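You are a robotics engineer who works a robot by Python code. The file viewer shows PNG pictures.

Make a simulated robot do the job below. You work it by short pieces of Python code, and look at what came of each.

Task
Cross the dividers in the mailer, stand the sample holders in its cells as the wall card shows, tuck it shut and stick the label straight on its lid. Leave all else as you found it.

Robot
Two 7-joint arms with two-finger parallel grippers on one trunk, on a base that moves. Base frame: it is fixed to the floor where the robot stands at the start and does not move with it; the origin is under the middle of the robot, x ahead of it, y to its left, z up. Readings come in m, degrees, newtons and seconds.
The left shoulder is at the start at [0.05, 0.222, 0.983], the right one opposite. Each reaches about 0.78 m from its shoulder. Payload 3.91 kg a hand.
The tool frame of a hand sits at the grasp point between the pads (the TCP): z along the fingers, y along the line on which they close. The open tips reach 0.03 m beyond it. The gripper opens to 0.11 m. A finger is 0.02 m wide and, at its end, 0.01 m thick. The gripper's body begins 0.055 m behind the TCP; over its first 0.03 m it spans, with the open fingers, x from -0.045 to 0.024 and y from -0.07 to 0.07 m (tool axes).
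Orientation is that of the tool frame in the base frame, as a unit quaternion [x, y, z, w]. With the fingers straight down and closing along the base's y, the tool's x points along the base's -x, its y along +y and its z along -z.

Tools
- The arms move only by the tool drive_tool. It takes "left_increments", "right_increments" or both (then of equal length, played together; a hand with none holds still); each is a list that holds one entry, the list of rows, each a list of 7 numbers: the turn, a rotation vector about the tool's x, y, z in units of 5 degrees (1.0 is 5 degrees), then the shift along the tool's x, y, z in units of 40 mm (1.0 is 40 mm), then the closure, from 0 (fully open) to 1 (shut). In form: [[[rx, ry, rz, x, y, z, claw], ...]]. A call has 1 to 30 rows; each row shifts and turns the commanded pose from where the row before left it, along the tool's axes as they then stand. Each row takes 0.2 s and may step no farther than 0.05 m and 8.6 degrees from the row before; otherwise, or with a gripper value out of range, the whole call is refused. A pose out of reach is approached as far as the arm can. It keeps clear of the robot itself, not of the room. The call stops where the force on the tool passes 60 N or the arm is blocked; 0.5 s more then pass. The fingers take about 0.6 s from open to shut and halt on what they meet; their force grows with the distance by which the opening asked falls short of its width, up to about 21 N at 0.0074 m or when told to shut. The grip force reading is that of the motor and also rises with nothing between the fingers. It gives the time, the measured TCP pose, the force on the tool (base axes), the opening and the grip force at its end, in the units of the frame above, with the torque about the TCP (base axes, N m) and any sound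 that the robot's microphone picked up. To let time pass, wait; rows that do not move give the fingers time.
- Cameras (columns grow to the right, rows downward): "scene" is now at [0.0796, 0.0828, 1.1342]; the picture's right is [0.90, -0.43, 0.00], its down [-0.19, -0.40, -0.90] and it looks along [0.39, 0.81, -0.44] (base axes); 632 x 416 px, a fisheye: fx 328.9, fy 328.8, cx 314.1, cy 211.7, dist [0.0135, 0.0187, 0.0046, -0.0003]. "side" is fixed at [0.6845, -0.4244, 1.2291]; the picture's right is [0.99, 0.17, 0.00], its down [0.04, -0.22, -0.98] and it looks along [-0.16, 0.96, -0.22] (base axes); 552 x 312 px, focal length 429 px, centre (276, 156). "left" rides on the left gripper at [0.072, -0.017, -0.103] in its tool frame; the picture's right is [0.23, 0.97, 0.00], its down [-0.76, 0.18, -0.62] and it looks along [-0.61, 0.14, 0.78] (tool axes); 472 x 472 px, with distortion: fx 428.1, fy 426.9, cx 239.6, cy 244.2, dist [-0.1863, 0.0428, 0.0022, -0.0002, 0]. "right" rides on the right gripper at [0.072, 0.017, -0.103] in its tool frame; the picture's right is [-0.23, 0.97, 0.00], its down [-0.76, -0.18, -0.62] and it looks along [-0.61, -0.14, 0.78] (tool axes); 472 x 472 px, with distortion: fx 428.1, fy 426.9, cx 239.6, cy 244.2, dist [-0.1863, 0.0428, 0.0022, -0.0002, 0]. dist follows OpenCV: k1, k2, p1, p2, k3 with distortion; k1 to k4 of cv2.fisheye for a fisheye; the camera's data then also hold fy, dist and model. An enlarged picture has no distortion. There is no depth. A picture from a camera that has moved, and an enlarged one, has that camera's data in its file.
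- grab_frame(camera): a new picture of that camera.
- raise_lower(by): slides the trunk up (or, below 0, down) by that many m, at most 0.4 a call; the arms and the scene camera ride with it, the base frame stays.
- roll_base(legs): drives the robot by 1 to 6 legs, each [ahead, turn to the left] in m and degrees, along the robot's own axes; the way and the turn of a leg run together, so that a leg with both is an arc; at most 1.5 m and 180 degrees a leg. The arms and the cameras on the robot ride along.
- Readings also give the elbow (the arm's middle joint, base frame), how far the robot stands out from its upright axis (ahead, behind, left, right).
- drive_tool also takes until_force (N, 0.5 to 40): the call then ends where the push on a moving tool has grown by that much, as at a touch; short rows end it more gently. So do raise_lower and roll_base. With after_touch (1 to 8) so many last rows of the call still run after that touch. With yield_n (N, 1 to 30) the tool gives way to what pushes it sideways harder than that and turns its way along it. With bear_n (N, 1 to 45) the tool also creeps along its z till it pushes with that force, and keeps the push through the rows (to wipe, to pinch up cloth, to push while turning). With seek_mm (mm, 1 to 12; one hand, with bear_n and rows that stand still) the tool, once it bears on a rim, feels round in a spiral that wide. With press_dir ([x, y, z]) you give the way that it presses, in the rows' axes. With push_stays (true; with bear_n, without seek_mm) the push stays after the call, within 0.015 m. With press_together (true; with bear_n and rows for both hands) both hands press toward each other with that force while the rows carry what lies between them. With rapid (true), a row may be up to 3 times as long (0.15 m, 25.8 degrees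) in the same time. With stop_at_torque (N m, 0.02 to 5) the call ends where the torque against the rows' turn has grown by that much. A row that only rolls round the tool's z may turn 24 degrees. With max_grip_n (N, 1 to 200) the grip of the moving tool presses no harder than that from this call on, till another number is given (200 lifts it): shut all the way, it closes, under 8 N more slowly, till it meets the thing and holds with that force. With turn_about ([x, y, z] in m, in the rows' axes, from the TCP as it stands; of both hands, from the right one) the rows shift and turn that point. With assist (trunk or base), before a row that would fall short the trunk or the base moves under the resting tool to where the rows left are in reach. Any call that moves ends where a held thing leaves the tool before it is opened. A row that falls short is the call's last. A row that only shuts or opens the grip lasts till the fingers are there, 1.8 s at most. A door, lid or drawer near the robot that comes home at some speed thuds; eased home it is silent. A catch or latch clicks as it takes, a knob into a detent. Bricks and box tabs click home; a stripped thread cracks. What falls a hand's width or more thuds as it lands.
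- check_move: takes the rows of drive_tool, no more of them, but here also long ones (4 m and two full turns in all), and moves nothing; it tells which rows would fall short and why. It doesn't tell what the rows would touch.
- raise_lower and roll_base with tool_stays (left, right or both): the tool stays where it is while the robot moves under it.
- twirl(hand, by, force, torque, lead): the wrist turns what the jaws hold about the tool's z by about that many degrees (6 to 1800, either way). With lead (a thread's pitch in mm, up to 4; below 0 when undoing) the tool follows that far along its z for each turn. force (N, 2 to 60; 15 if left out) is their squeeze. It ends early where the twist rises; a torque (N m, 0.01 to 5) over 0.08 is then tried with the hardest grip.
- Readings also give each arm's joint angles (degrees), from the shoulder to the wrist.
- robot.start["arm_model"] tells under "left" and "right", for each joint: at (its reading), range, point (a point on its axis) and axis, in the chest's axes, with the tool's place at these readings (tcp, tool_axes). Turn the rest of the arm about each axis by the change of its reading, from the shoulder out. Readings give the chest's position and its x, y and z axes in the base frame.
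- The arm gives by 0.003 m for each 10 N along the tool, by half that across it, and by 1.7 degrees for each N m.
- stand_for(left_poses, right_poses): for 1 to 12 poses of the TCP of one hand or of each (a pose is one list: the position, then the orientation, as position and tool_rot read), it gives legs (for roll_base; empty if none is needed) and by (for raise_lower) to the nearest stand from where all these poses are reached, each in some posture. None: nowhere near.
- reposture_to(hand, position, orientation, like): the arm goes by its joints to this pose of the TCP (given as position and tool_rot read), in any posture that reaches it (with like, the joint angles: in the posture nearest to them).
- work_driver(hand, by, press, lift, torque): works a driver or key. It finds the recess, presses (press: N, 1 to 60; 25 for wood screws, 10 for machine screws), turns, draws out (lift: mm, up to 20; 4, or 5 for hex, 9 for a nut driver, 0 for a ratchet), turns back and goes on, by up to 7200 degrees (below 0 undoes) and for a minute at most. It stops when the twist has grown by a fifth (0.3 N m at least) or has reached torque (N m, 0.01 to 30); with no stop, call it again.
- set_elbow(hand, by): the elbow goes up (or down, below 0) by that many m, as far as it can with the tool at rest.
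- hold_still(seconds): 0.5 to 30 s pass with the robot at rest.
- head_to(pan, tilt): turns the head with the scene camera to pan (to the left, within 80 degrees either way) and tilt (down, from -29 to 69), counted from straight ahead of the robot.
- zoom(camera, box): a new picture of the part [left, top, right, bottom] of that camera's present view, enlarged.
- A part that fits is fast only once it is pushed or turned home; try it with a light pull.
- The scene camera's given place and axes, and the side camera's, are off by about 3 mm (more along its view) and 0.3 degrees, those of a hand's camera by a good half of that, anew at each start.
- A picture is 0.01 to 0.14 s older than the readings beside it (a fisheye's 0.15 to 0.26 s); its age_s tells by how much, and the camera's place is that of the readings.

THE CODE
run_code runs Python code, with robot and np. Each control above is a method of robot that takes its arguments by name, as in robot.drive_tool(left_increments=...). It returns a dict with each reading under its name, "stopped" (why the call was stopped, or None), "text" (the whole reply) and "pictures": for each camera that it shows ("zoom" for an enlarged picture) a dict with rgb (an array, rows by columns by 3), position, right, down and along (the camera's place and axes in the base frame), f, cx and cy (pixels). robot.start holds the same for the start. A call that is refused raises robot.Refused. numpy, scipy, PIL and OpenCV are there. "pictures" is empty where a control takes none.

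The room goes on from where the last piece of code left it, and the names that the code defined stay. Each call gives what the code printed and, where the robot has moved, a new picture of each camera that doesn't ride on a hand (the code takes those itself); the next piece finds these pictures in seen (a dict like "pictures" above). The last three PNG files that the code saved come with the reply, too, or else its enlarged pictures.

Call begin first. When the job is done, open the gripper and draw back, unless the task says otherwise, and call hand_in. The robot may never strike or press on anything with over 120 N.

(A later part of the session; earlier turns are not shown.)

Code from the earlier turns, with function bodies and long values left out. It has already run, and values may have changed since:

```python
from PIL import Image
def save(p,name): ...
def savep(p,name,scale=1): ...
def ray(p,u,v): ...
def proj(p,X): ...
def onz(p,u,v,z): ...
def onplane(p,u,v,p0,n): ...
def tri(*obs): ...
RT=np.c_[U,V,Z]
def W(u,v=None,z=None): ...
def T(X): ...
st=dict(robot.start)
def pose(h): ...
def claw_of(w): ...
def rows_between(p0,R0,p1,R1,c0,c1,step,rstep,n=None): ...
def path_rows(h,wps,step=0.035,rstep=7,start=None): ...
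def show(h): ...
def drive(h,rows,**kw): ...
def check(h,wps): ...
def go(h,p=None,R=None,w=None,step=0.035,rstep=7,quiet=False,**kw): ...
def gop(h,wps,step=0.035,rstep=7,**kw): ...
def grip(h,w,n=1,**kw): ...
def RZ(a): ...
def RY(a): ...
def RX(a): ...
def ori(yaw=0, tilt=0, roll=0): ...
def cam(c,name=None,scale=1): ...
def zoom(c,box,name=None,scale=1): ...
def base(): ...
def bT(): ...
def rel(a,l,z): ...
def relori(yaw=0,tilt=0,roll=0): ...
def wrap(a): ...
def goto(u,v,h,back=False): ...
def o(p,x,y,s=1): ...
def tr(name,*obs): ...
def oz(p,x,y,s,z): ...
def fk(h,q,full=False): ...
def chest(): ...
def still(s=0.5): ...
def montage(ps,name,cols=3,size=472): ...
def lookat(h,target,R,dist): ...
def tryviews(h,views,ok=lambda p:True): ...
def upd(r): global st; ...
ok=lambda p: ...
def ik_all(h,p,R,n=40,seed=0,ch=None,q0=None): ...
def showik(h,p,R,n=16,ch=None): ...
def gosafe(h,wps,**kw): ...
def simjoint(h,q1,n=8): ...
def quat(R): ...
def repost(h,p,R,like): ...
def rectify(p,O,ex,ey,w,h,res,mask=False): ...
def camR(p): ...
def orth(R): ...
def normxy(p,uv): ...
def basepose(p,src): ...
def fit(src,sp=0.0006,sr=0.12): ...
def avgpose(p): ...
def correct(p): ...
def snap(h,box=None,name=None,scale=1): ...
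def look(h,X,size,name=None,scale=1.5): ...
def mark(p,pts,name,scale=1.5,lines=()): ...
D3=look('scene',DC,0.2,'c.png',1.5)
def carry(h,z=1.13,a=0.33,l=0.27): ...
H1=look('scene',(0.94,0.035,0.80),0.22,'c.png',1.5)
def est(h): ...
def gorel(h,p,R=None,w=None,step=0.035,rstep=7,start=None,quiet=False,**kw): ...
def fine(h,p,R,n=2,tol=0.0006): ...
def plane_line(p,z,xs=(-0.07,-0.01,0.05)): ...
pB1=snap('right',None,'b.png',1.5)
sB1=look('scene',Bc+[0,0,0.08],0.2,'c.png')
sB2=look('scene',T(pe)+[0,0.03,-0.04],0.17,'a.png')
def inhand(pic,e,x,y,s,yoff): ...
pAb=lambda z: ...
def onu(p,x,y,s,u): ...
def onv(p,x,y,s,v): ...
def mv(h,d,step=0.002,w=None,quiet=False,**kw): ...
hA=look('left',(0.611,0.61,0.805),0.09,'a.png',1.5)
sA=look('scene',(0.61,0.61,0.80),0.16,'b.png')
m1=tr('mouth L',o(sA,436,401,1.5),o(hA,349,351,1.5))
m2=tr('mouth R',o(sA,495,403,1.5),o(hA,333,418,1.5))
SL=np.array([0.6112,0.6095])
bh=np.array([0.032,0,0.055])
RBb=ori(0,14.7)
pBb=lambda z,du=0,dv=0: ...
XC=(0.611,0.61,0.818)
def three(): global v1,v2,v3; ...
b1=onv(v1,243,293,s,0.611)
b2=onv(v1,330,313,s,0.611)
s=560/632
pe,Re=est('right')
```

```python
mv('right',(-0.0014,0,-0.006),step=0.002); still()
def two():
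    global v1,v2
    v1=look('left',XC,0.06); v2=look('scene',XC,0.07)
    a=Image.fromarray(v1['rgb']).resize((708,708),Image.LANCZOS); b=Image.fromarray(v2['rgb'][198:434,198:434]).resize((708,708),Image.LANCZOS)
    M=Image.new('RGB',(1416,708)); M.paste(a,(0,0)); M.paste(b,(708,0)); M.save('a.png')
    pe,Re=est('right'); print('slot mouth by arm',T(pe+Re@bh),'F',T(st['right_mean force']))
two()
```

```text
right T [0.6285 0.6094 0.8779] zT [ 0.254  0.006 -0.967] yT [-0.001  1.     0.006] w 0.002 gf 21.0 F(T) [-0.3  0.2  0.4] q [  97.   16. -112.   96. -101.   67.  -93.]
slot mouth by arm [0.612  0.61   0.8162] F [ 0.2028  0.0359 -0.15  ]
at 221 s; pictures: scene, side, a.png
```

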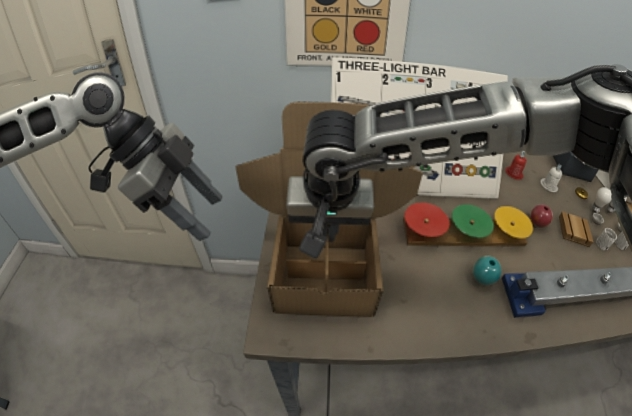

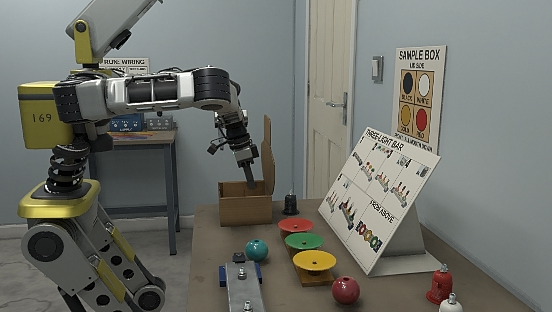

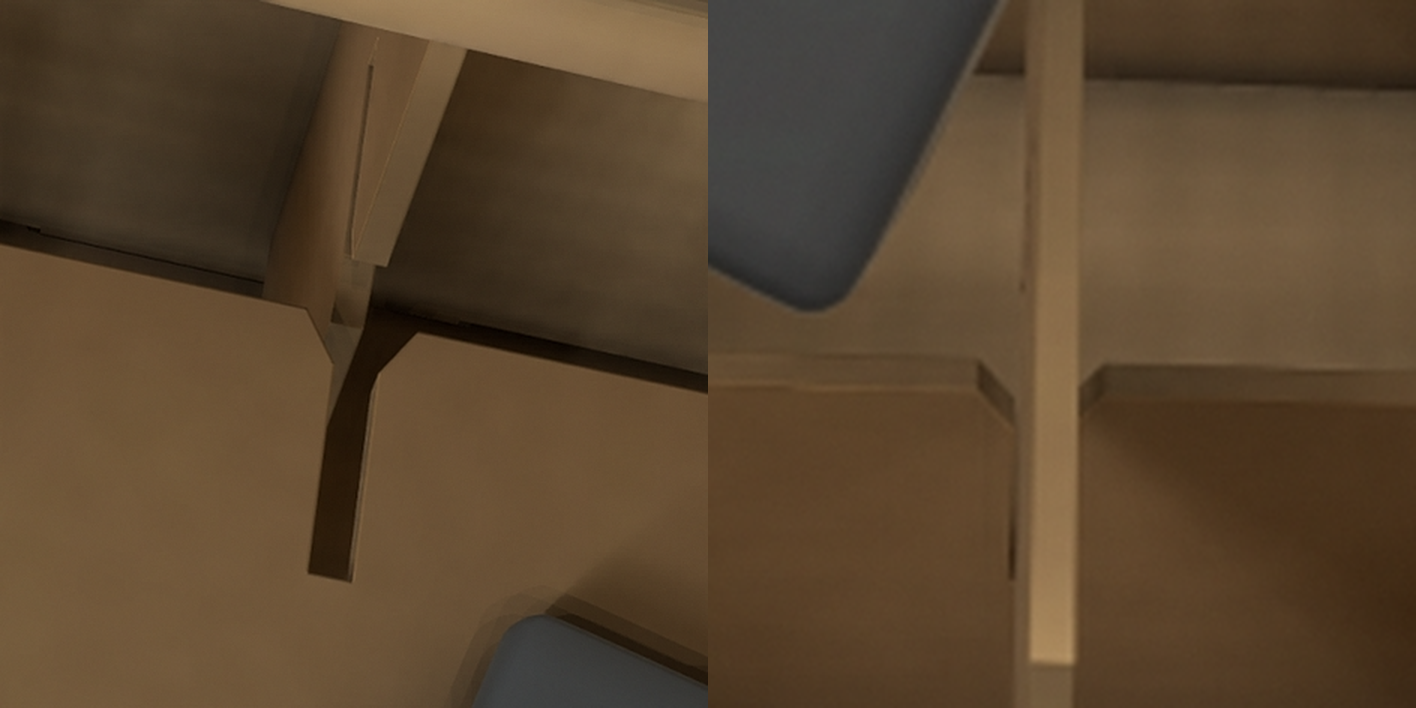

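```python
b1=onv(v1,305,308,1.5,0.611); b2=onv(v1,419,333,1.5,0.611); bm=(b1+b2)/2; am=onv(v1,371,263,1.5,0.6143); print(bm,am)
du=am[0]-bm[0]
mv('right',(du,0,-0.004),step=0.0015,until_force=2); still()
mv('right',(0,0,-0.008),step=0.0015,until_force=2); still()
two()
```

```text
[0.6119 0.611  0.8168] [0.6116 0.6143 0.8132]
right T [0.628  0.6086 0.8736] zT [ 0.254  0.006 -0.967] yT [-0.001  1.     0.006] w 0.002 gf 20.7 F(T) [-0.6  0.8  0.7] q [  96.   16. -112.   96. -101.   67.  -93.]
right T [0.6282 0.6081 0.8649] zT [ 0.254  0.006 -0.967] yT [-0.001  1.     0.006] w 0.002 gf 21.2 F(T) [ 0.6 -0.  -0.2] q [  96.   15. -113.   96. -102.   66.  -92.]
slot mouth by arm [0.6113 0.6089 0.804 ] F [0.016  0.0157 0.03  ]
at 224 s; pictures: scene, side, a.png
```

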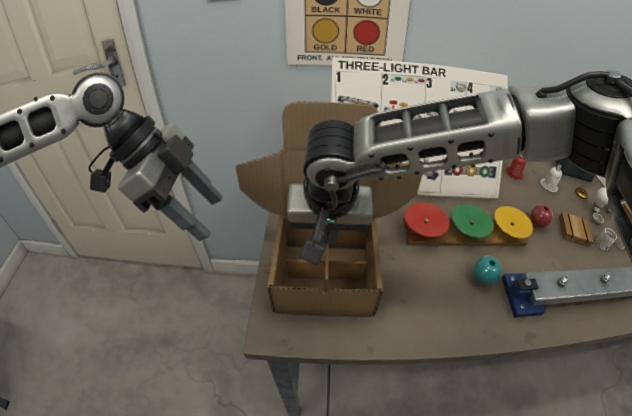

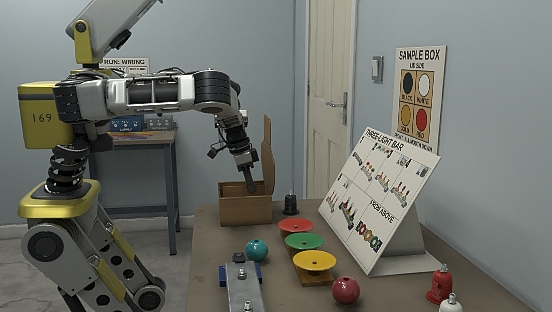

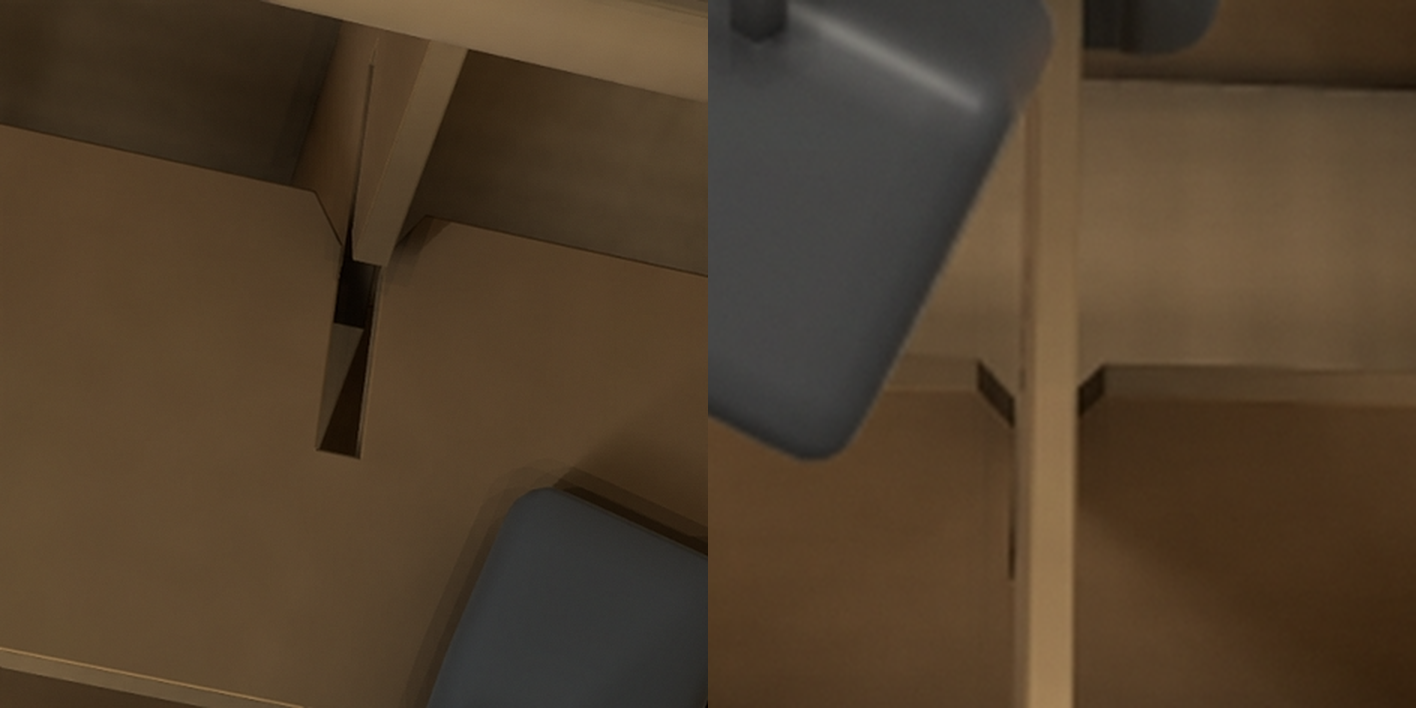

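```python
r=mv('right',(0,0,-0.024),step=0.002,until_force=3); still()
two()
if not r['stopped']:
    r=mv('right',(0,0,-0.022),step=0.0015,until_force=3); still()
    two()
look('scene',(0.61,0.61,0.80),0.16,'b.png')
```

```text
right T [0.6287 0.6089 0.8409] zT [ 0.254  0.006 -0.967] yT [-0.001  1.     0.006] w 0.002 gf 20.7 F(T) [-0.3 -0.3 -0.6] q [  93.   14. -114.   94. -105.   64.  -92.]
slot mouth by arm [0.6111 0.6099 0.7799] F [ 0.0155 -0.3543 -0.08  ]
STOPPED: stopped in row 15 (right hand): the force on the tool changed by as much as was asked; the commanded pose now lies on the row's line, as far along as the tool got
  >> stopped in row 15 (right hand): the force on the tool changed by as much as was asked; the commanded pose now lies on the row's line, as far along as the tool got
right T [0.628  0.6097 0.8241] zT [ 0.254  0.006 -0.967] yT [-0.001  1.     0.006] w 0.002 gf 21.0 F(T) [-1.2 -0.7  0.2] q [  91.   14. -115.   93. -107.   63.  -91.]
slot mouth by arm [0.6108 0.6095 0.7629] F [-0.4163  0.1116  0.42  ]
at 231 s; pictures: scene, side, a.png, b.png
```

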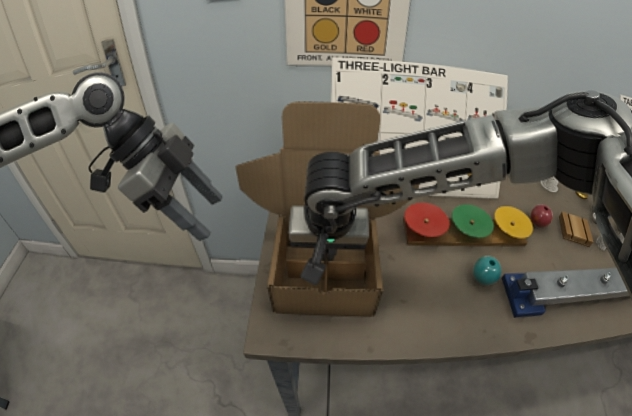

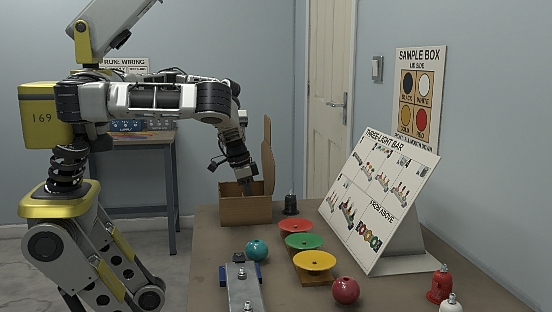

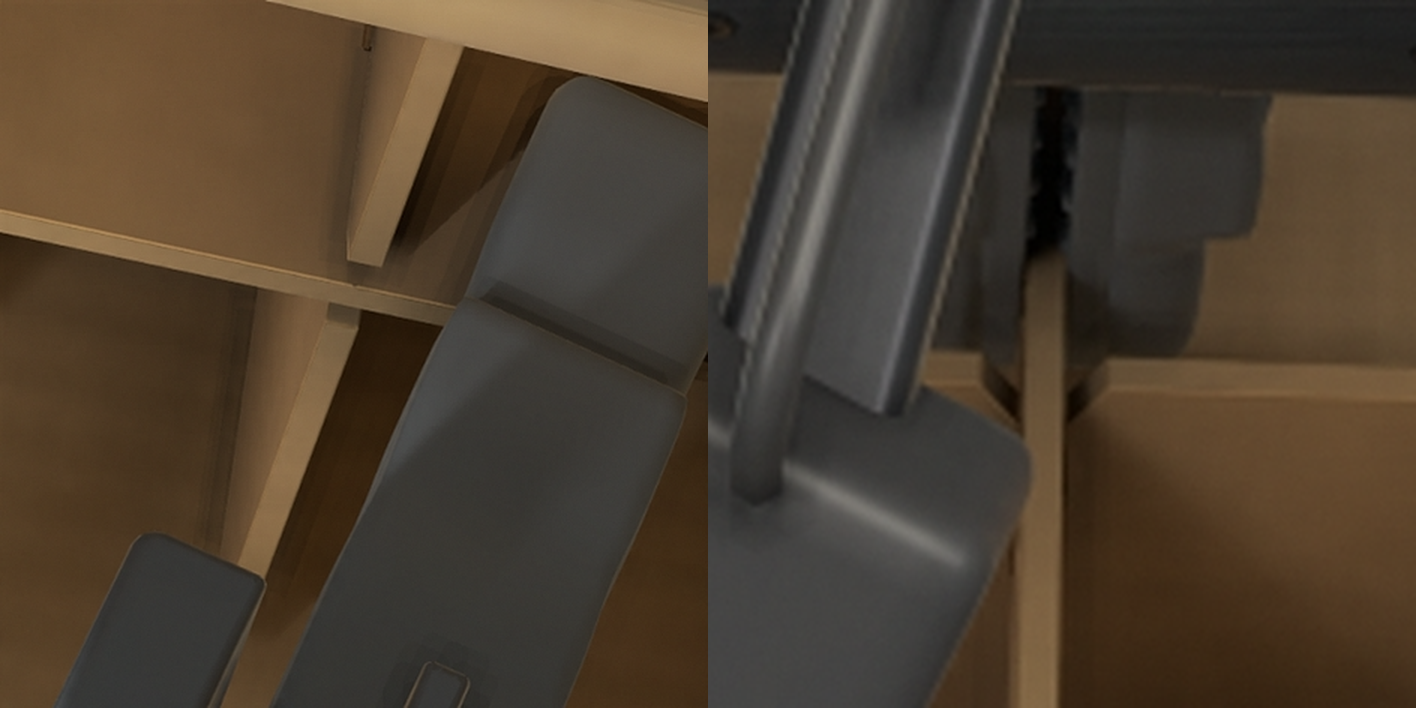

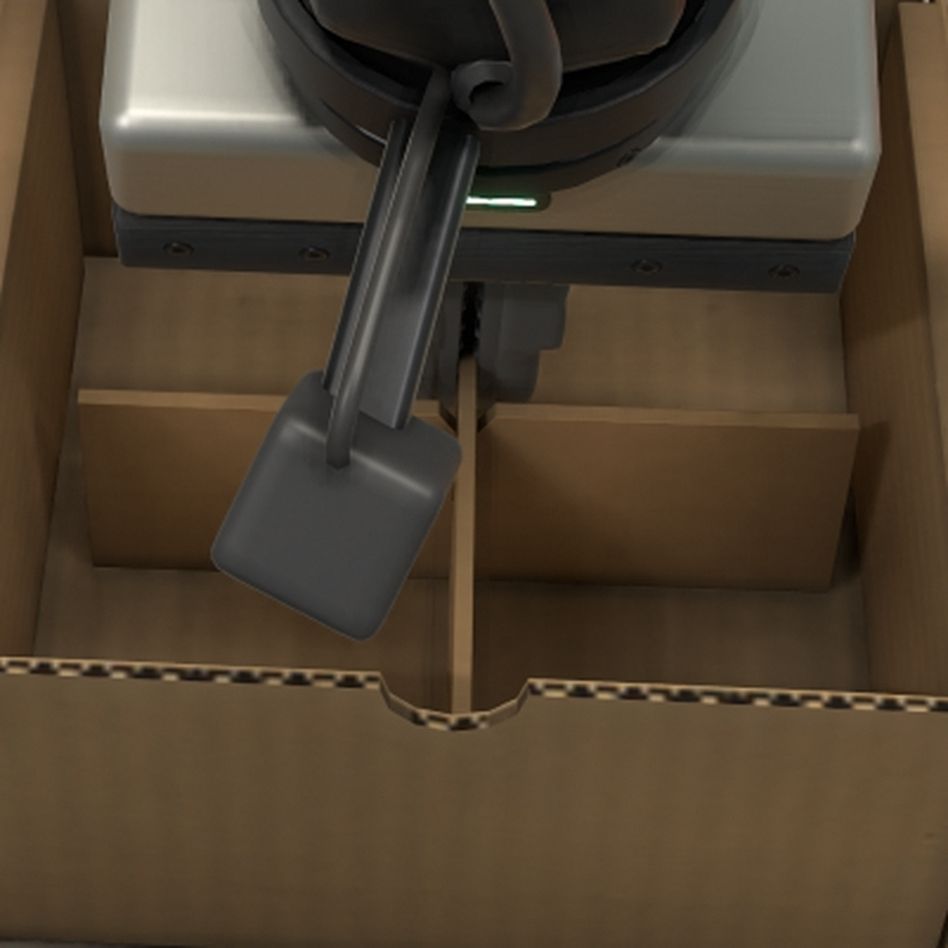

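```python
grip('right',0.007,2); grip('right',0.024,2)
mv('right',(0,0,0.035),step=0.007)
mv('right',(-0.03,0,0.08),step=0.025)
gosafe('right',[(W(0.50,0.33,1.10),ori(0,0))])
still(); sX=look('scene',(0.61,0.61,0.80),0.19,'a.png')
Wt=tr('white top',o(H1,707,435,1.5),o(D3,463,52,1.5),o(pB1,567,350,1.5))
Rt=tr('red top',o(H1,264,304,1.5),o(sB1,42,50,1.5),o(sB2,197,415,1.5))
print('white nut top',onu(H1,704,481,1.5,Wt[0]),'flange',oz(H1,568,668,1.5,0.762),oz(H1,808,672,1.5,0.762),'body',oz(H1,612,560,1.5,0.80),oz(H1,781,562,1.5,0.80))
sc=seen['scene']
bl=look('side',(0.76,0.62,0.80),0.2,'b.png',1.5)
upd(robot.head_to(pan=0,tilt=60)); sc=snap('scene',None,'c.png',1.5)
```

```text
right T [0.628  0.6096 0.824 ] zT [ 0.254  0.006 -0.967] yT [-0.001  1.     0.006] w 0.008 gf 0.0 F(T) [-0.8 -0.4  0.2] q [  91.   14. -115.   93. -107.   63.  -91.]
right T [0.6288 0.61   0.824 ] zT [ 0.254  0.006 -0.967] yT [-0.001  1.     0.006] w 0.0239 gf 0.0 F(T) [-0.2 -0.  -1.1] q [  91.   14. -115.   93. -107.   63.  -91.]
right T [0.6281 0.6097 0.8571] zT [ 0.254  0.006 -0.967] yT [-0.001  1.     0.006] w 0.0239 gf 0.0 F(T) [-0.1  0.3 -0.5] q [  94.   15. -113.   95. -103.   66.  -92.]
right T [0.5999 0.6083 0.9404] zT [ 0.256  0.005 -0.967] yT [0.001 1.    0.006] w 0.0239 gf 0.0 F(T) [ 0.3 -1.  -0.1] q [ 103.   18. -107.  105.  -96.   74.  -90.]
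right T [0.5003 0.3288 1.101 ] zT [-0.003  0.005 -1.   ] yT [-0.008  1.     0.005] w 0.0239 gf 0.0 F(T) [-0.1  0.   0. ] q [ 125.   73.  -96.  121.  -66.  108. -126.]
white top [ 0.915  -0.0211  0.8316] err mm [0.2 0.4 0.6]
red top [0.9586 0.0825 0.8317] err mm [0.2 0.1 0.1]
white nut top [ 0.915  -0.0212  0.818 ] flange [0.9112 0.0076 0.762 ] [ 0.913  -0.0493  0.762 ] body [ 0.9072 -0.0012  0.8   ] [ 0.9087 -0.0398  0.8   ]
at 240 s; pictures: scene, side, a.png, b.png, c.png
```

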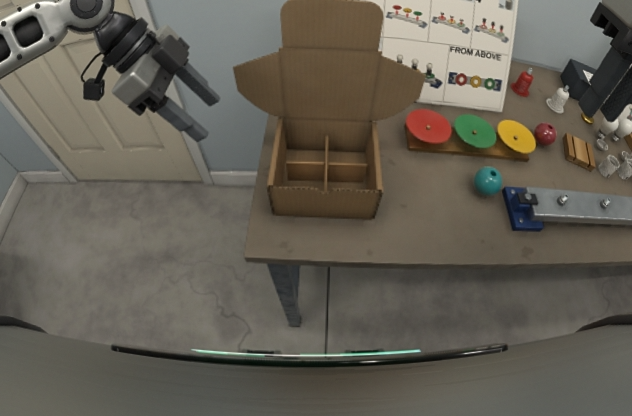

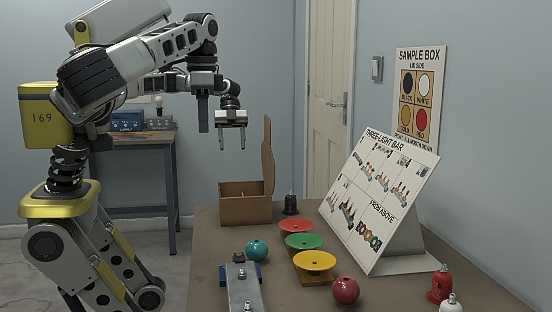

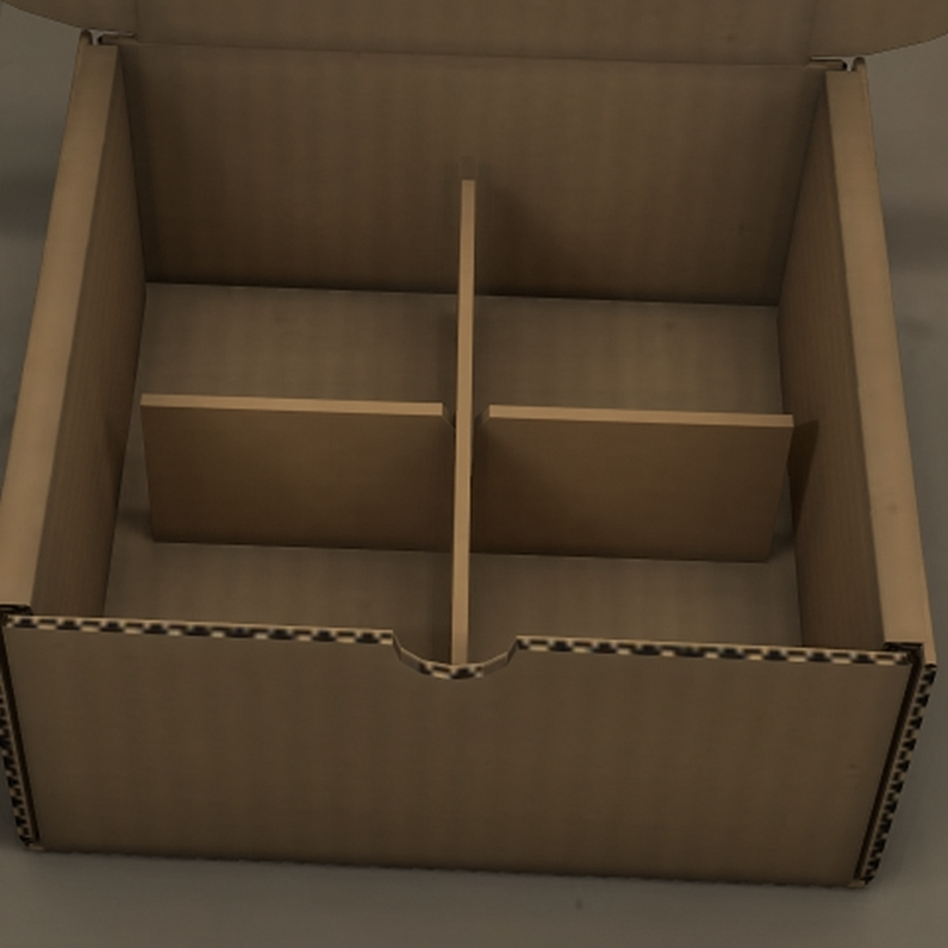

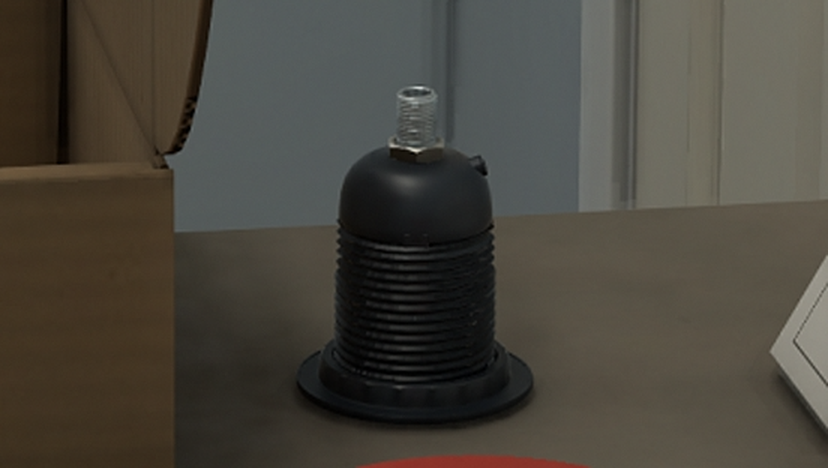

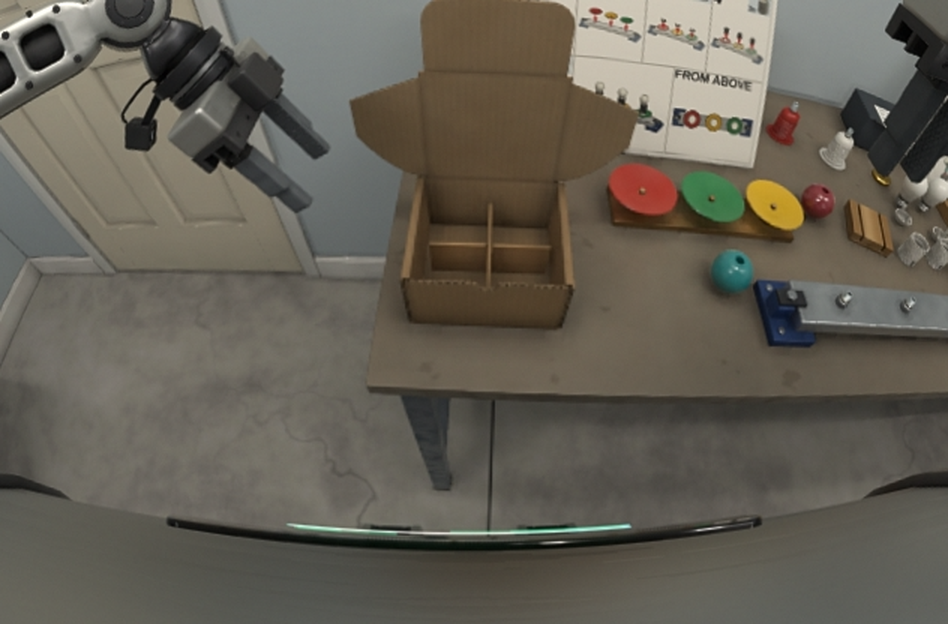

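```python
print('leg',oz(sc,431,490,1.5,0),oz(sc,452,490,1.5,0))
print('black',oz(bl,417,92,1.5,0.8317),oz(bl,415,385,1.5,0.762))
print('cross ends',oz(sX,141,400,1.5,0.8125),oz(sX,793,421,1.5,0.8125),oz(sX,468,180,1.5,0.8125))
def chest_at(u,v,h,z=1.132): return W(u,v,z),RT@RZ(h)
for stand in[(0.162,0.612,-25),(0.14,0.612,-35)]:
  for yaw,tilt in[(-90,30),(-75,35),(-90,40)]:
    R=ori(yaw,tilt); p=W(0.76,0.625,0.823)-0.027*R[:,2]
    print(stand,yaw,tilt); 
    for q in ik_all('left',p,R,ch=chest_at(*stand),q0=[95,30,-100,80,105,-70,-20]):
        c,Rc=chest_at(*stand); pts=fk('left',q,True)[2]; print('  ',q.round(),'elbow',T(c+Rc@pts[3]),'wrist',T(c+Rc@pts[5]))
```

```text
leg [0.4866 0.7245 0.    ] [0.4896 0.6721 0.    ]
black [0.756  0.6127 0.8317] [0.7541 0.6033 0.762 ]
cross ends [0.6098 0.6757 0.8125] [0.6103 0.5421 0.8125] [0.6727 0.6094 0.8125]
(0.162, 0.612, -25) -90 30
   [ 69.  56. -82.  79. 103. -58. -50.] elbow [0.5578 0.931  1.0695] wrist [0.76   0.7335 1.0109]
(0.162, 0.612, -25) -75 35
   [ 61.  60. -74.  88.  93. -48. -31.] elbow [0.5386 0.9561 1.0561] wrist [0.7278 0.7452 1.0008]
(0.162, 0.612, -25) -90 40
   [ 62.  58. -76.  78. 113. -53. -61.] elbow [0.5453 0.9457 1.0554] wrist [0.76   0.7645 0.9892]
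(0.14, 0.612, -35) -90 30
   [ 65.  70. -80.  82. 108. -55. -53.] elbow [0.5561 0.9244 1.0839] wrist [0.76   0.7335 1.0109]
(0.14, 0.612, -35) -75 35
   [ 60.  75. -79.  91. 102. -42. -35.] elbow [0.5407 0.9471 1.0877] wrist [0.7278 0.7452 1.0008]
(0.14, 0.612, -35) -90 40
   [ 61.  72. -79.  80. 123. -49. -67.] elbow [0.5475 0.9365 1.0819] wrist [0.76   0.7645 0.9892]
at 240 s; pictures: none, as the robot has not moved
```

```python
gosafe('left',[(W(0.52,0.86,1.03),ori(-50,10)),(rel(0.33,0.30,1.13),relori(-20))])
upd(robot.roll_base(legs=[[-0.04,0],[0,-37]])); base()
upd(robot.head_to(pan=45,tilt=42))
RK=ori(-95,30)
def tcp_for(tip,R): return W(tip)-0.03*R[:,2]
gosafe('left',[(W(0.58,0.86,1.10),ori(-80,15),claw_of(0.035)),(W(0.74,0.86,1.0),RK),(tcp_for((0.76,0.70,0.90),RK),RK)])
still(); k1=snap('left'); mark(k1,[(0.756,0.6127,0.8317)],'a.png',1.5)
look('side',(0.74,0.65,0.90),0.4,'b.png',1.5)
```

```text
left T [0.4756 0.9285 1.1321] zT [ 0.001 -0.003 -1.   ] yT [ 0.291  0.957 -0.002] w 0.06 gf 0.1 F(T) [ 0.5 -1.1 -0.4] q [ 126.   70.  -92.  116.  117. -112.   32.]
base T [0.1255 0.6086] hd -34.3 chest z 1.1337 out [0.373, 0.293, 0.558, 0.564]
NOT MOVED: left hand would fall short: row 2, 3, 4 (row 2: joint 6 at its end (1 is at the shoulder); short by 0.012 m and 2.0 degrees; another posture of the arm reaches the last pose; with assist the robot looks for a place from which the rows are in reach)
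at 247 s; pictures: scene, side, a.png, b.png
```

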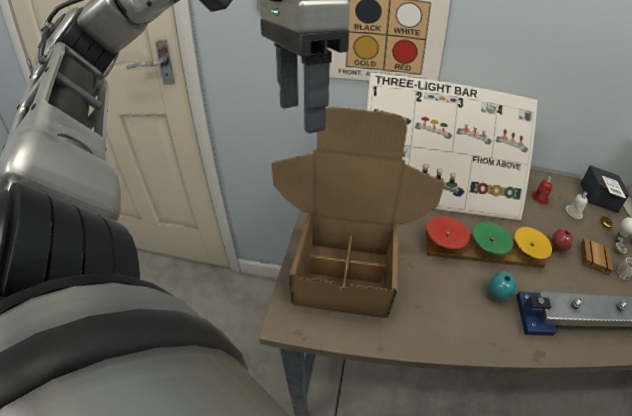

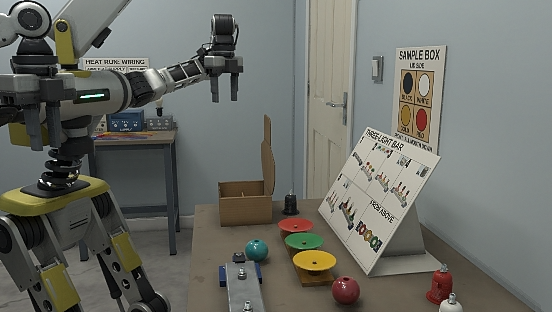

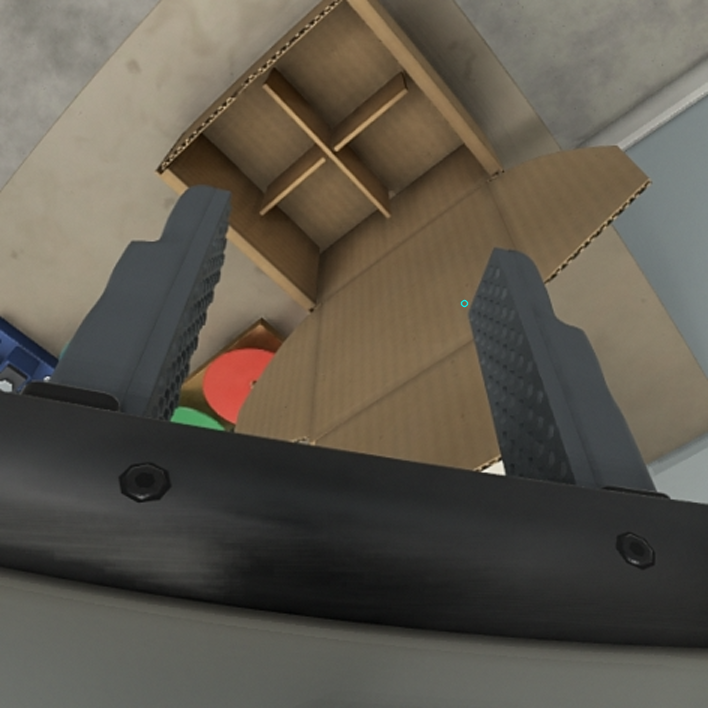

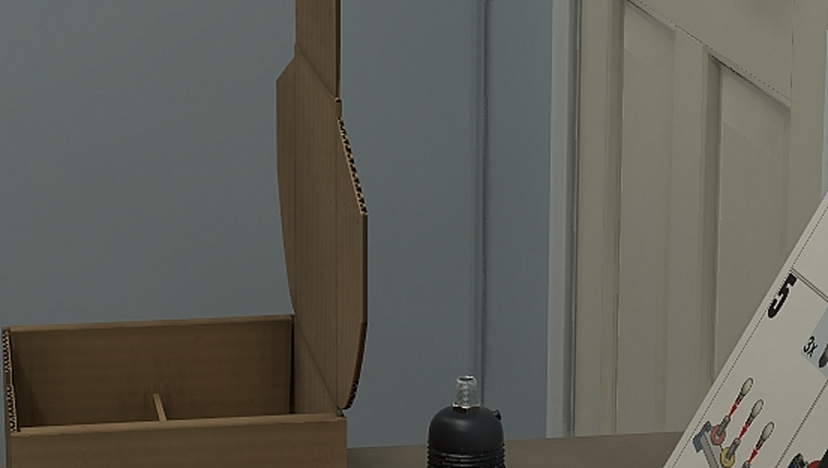

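```python
show('left')
gosafe('left',[(W(0.56,0.72,1.06),ori(-55,15),claw_of(0.035)),(W(0.58,0.86,1.0),ori(-75,22)),(W(0.76,0.86,0.98),RK),(tcp_for((0.762,0.68,0.89),RK),RK)])
still(); k1=snap('left'); mark(k1,[(0.756,0.6127,0.8317)],'a.png',1.5)
look('side',(0.74,0.65,0.90),0.4,'b.png',1.5)
```

```text
left T [0.564  0.6748 1.1296] zT [-0.003  0.002 -1.   ] yT [ 0.811  0.585 -0.001] w 0.06 gf 0.0 F(T) [ 0.  -0.5 -0.7] q [ 126.   70.  -92.  116.  117. -112.   32.]
left T [0.764  0.695  0.9183] zT [-0.04  -0.5   -0.865] yT [ 0.996 -0.089  0.005] w 0.0347 gf 0.0 F(T) [-0.9 -0.2  0.3] q [ 107.   73. -122.   77.  127.  -62.  -70.]
at 252 s; pictures: scene, side, a.png, b.png
```

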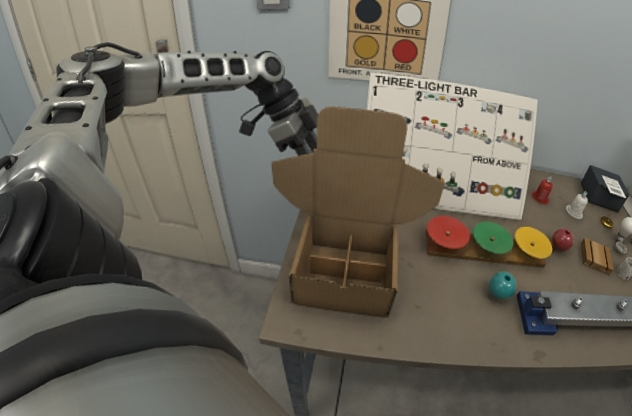

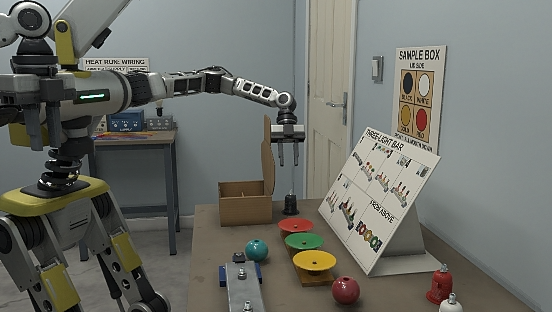

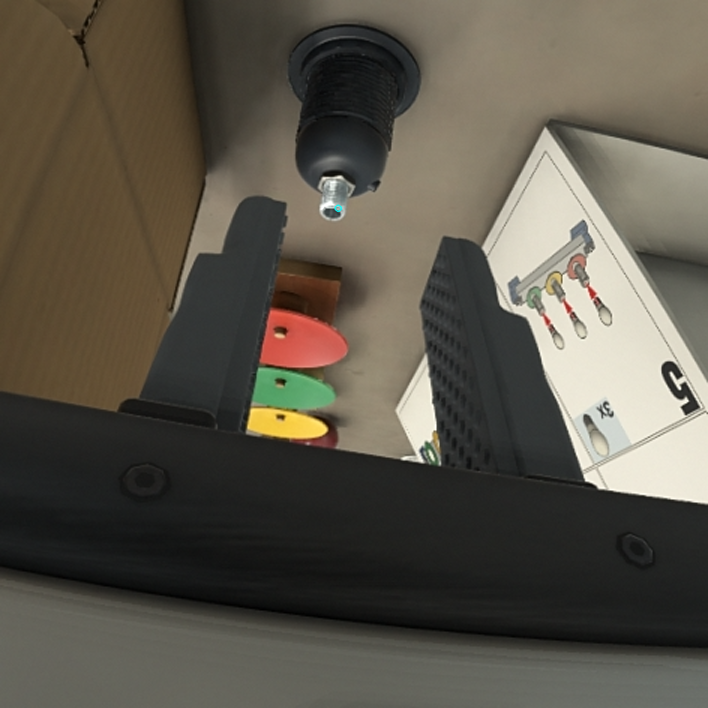

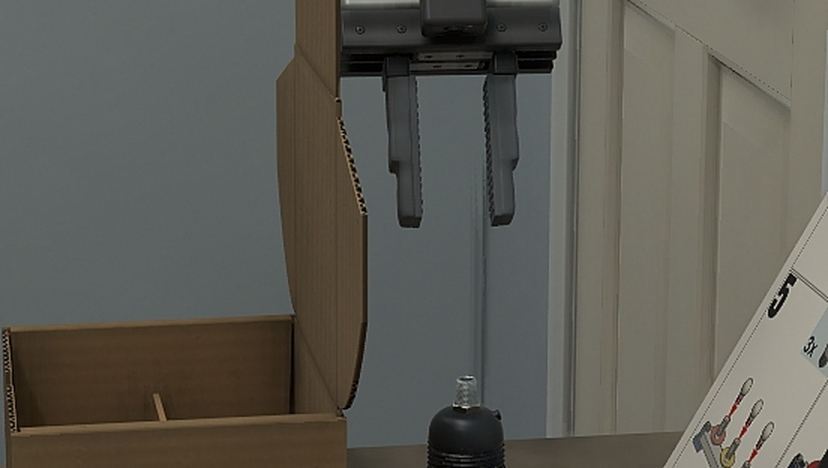

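```python
Kt=tr('black top',o(k1,332,212,1.5),o(bl,417,92,1.5)); print(oz(k1,332,212,1.5,0.8317))
Kt=oz(k1,332,212,1.5,0.8317)
def nip_tcp(top,R,dz=0.0):
    hd=R[:,2].copy(); hd[2]=0; hd/=max(np.linalg.norm(hd),1e-6); tl=np.arccos(-R[2,2])
    tip=W(top[0],top[1],top[2]-0.0125+0.0095*np.sin(tl)+dz)+hd*0.004*np.sin(tl)/0.5
    return tip-0.03*R[:,2]
gosafe('left',[(nip_tcp(Kt,RK,0.02),RK,claw_of(0.026))],step=0.02)
fine('left',nip_tcp(Kt,RK,0.016),RK,1,0.001)
k2=look('left',Kt,0.07,'a.png',1.5)
look('side',Kt+[0,0,0.03],0.2,'b.png',1.5)
```

```text
black top [0.7548 0.6102 0.8324] err mm [0.7 0.7]
[0.7541 0.6095 0.8317]
left T [0.7541 0.6191 0.8701] zT [-0.05  -0.498 -0.866] yT [ 0.996 -0.088 -0.007] w 0.0257 gf 0.2 F(T) [-0.2  0.1  0.8] q [  97.   63. -120.   77.  129.  -51.  -65.]
fine err mm [-0.2 -0.8  0.3] deg [-0.05  0.17 -0.36]
at 255 s; pictures: scene, side, a.png, b.png
```

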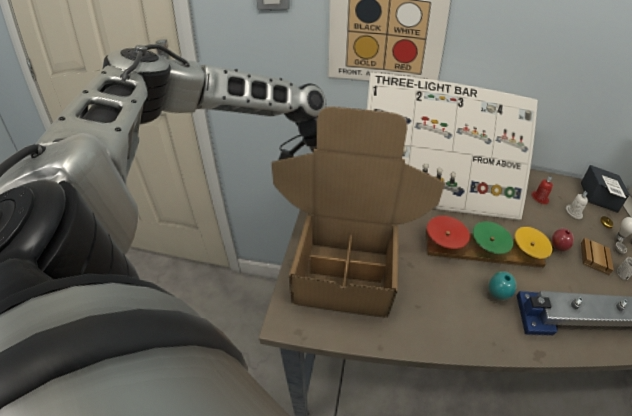

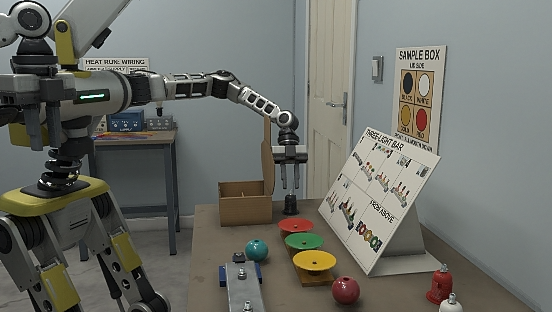

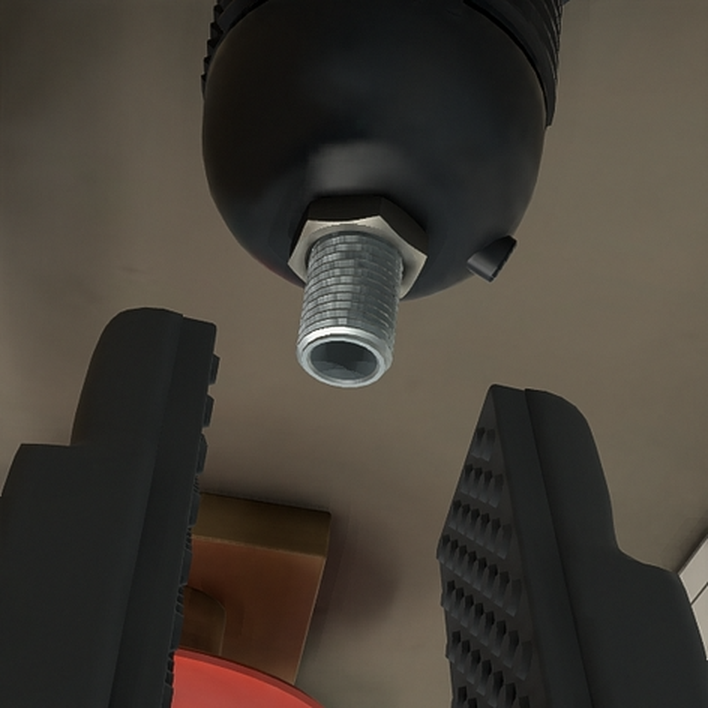

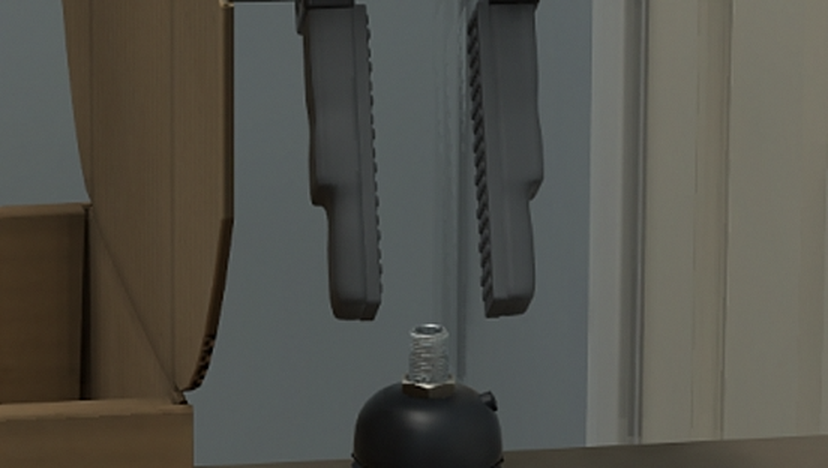

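```python
Kt2=oz(k2,345,359,1.5,0.8317); print(Kt2)
gorel('left',nip_tcp(Kt2,RK,0.0005),RK,step=0.004,until_force=3)
grip('left',0.014); grip('left',0.0,2); still()
gK=est('left'); print(T(gK[0]),st['left_mean force'])
k3=look('left',Kt,0.07)
mv('left',(0,0,0.02),step=0.005); still(); print(st['left_mean force'])
k4=look('left',Kt+[0,0,0.02],0.07); montage([k3,k4],'a.png',2,600)
look('side',Kt+[0,0,0.0],0.2,'b.png',1.5)
```

```text
[0.7544 0.6095 0.8317]
left T [0.7547 0.62   0.8506] zT [-0.044 -0.498 -0.866] yT [ 0.996 -0.09   0.001] w 0.0257 gf 0.1 F(T) [-0.4  1.  -0.4] q [  94.   62. -121.   75.  130.  -48.  -67.]
left T [0.7548 0.62   0.8507] zT [-0.044 -0.498 -0.866] yT [ 0.996 -0.09   0.001] w 0.0137 gf 0.1 F(T) [ 0.2 -0.7  0.1] q [  94.   62. -121.   75.  130.  -48.  -67.]
left T [0.7548 0.62   0.8506] zT [-0.044 -0.498 -0.866] yT [ 0.996 -0.09   0.001] w 0.0118 gf 21.2 F(T) [-0.4 -0.3 -0.4] q [  94.   62. -121.   75.  130.  -48.  -67.]
[0.7544 0.62   0.8506] [0.12, 0.23, 0.24]
left T [0.7545 0.6205 0.8713] zT [-0.044 -0.498 -0.866] yT [ 0.996 -0.09   0.001] w 0.0118 gf 20.7 F(T) [-0.6 -0.1 -0.4] q [  97.   63. -120.   77.  128.  -50.  -65.]
[-0.04, -0.16, -0.73]
at 260 s; pictures: scene, side, a.png, b.png
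```

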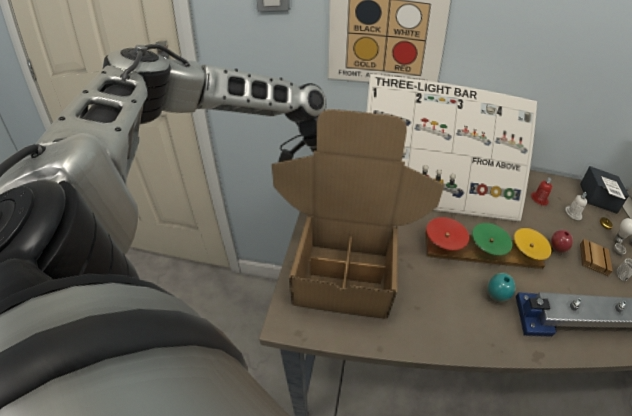

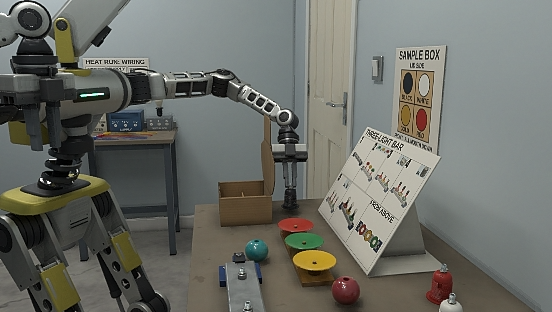

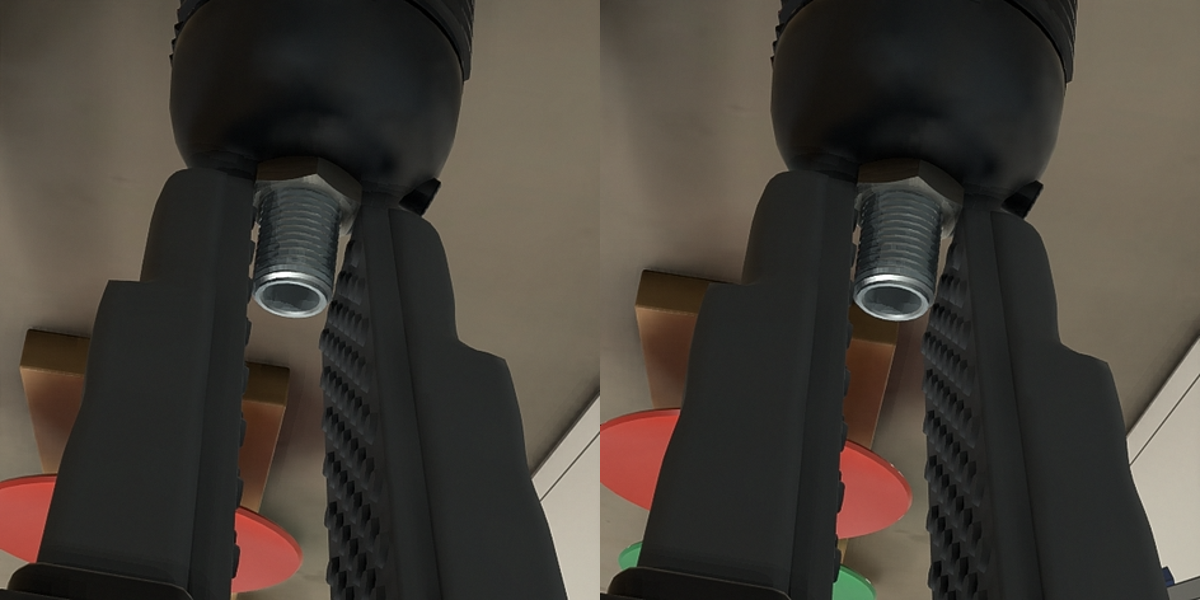

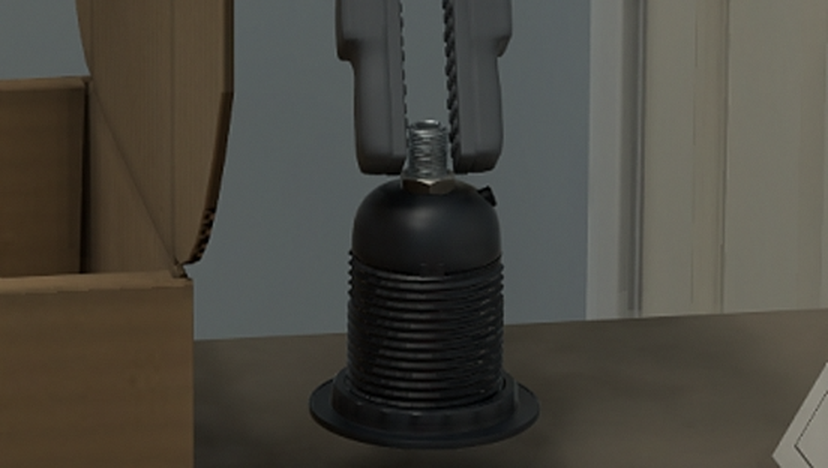

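```python
mv('left',(0,0,-0.016),step=0.005); mv('left',(0,0,-0.008),step=0.001,until_force=1.5); still()
grip('left',0.018,2)
mv('left',(0,0,0.0025),step=0.003); still(); print(T(est('left')[0]))
grip('left',0.0,2); still()
gK=est('left'); print(T(gK[0]),st['left_mean force'])
k3=look('left',Kt,0.07,'a.png',1.5)
look('side',Kt+[0,0,-0.02],0.2,'b.png',1.5)
```

```text
left T [0.7547 0.619  0.8551] zT [-0.044 -0.498 -0.866] yT [ 0.996 -0.09   0.001] w 0.0118 gf 21.0 F(T) [-0.9 -0.1 -0.2] q [  94.   62. -119.   75.  129.  -49.  -66.]
STOPPED: stopped in row 6 (left hand): the force on the tool changed by as much as was asked; the commanded pose now lies on the row's line, as far along as the tool got
  >> stopped in row 6 (left hand): the force on the tool changed by as much as was asked; the commanded pose now lies on the row's line, as far along as the tool got
left T [0.7552 0.6202 0.851 ] zT [-0.04  -0.498 -0.866] yT [ 0.996 -0.087  0.003] w 0.0118 gf 21.1 F(T) [ 0.8 -1.  -0.3] q [  93.   62. -119.   75.  129.  -48.  -67.]
left T [0.7552 0.6202 0.851 ] zT [-0.044 -0.498 -0.866] yT [ 0.996 -0.09   0.001] w 0.0181 gf 0.0 F(T) [ 0.4  0.3 -0.2] q [  93.   62. -119.   75.  129.  -48.  -67.]
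left T [0.7543 0.6203 0.8533] zT [-0.044 -0.498 -0.866] yT [ 0.996 -0.09   0.001] w 0.0181 gf 0.0 F(T) [ 0.3 -0.4 -0.6] q [  93.   62. -119.   76.  129.  -49.  -67.]
[0.754  0.6201 0.8533]
left T [0.7543 0.6204 0.8532] zT [-0.044 -0.498 -0.866] yT [ 0.996 -0.09   0.001] w 0.0082 gf 20.9 F(T) [ 0.4 -1.1 -0.3] q [  93.   62. -119.   76.  129.  -49.  -67.]
[0.754  0.6201 0.8532] [0.26, 0.13, 0.3]
at 266 s; pictures: scene, side, a.png, b.png
```

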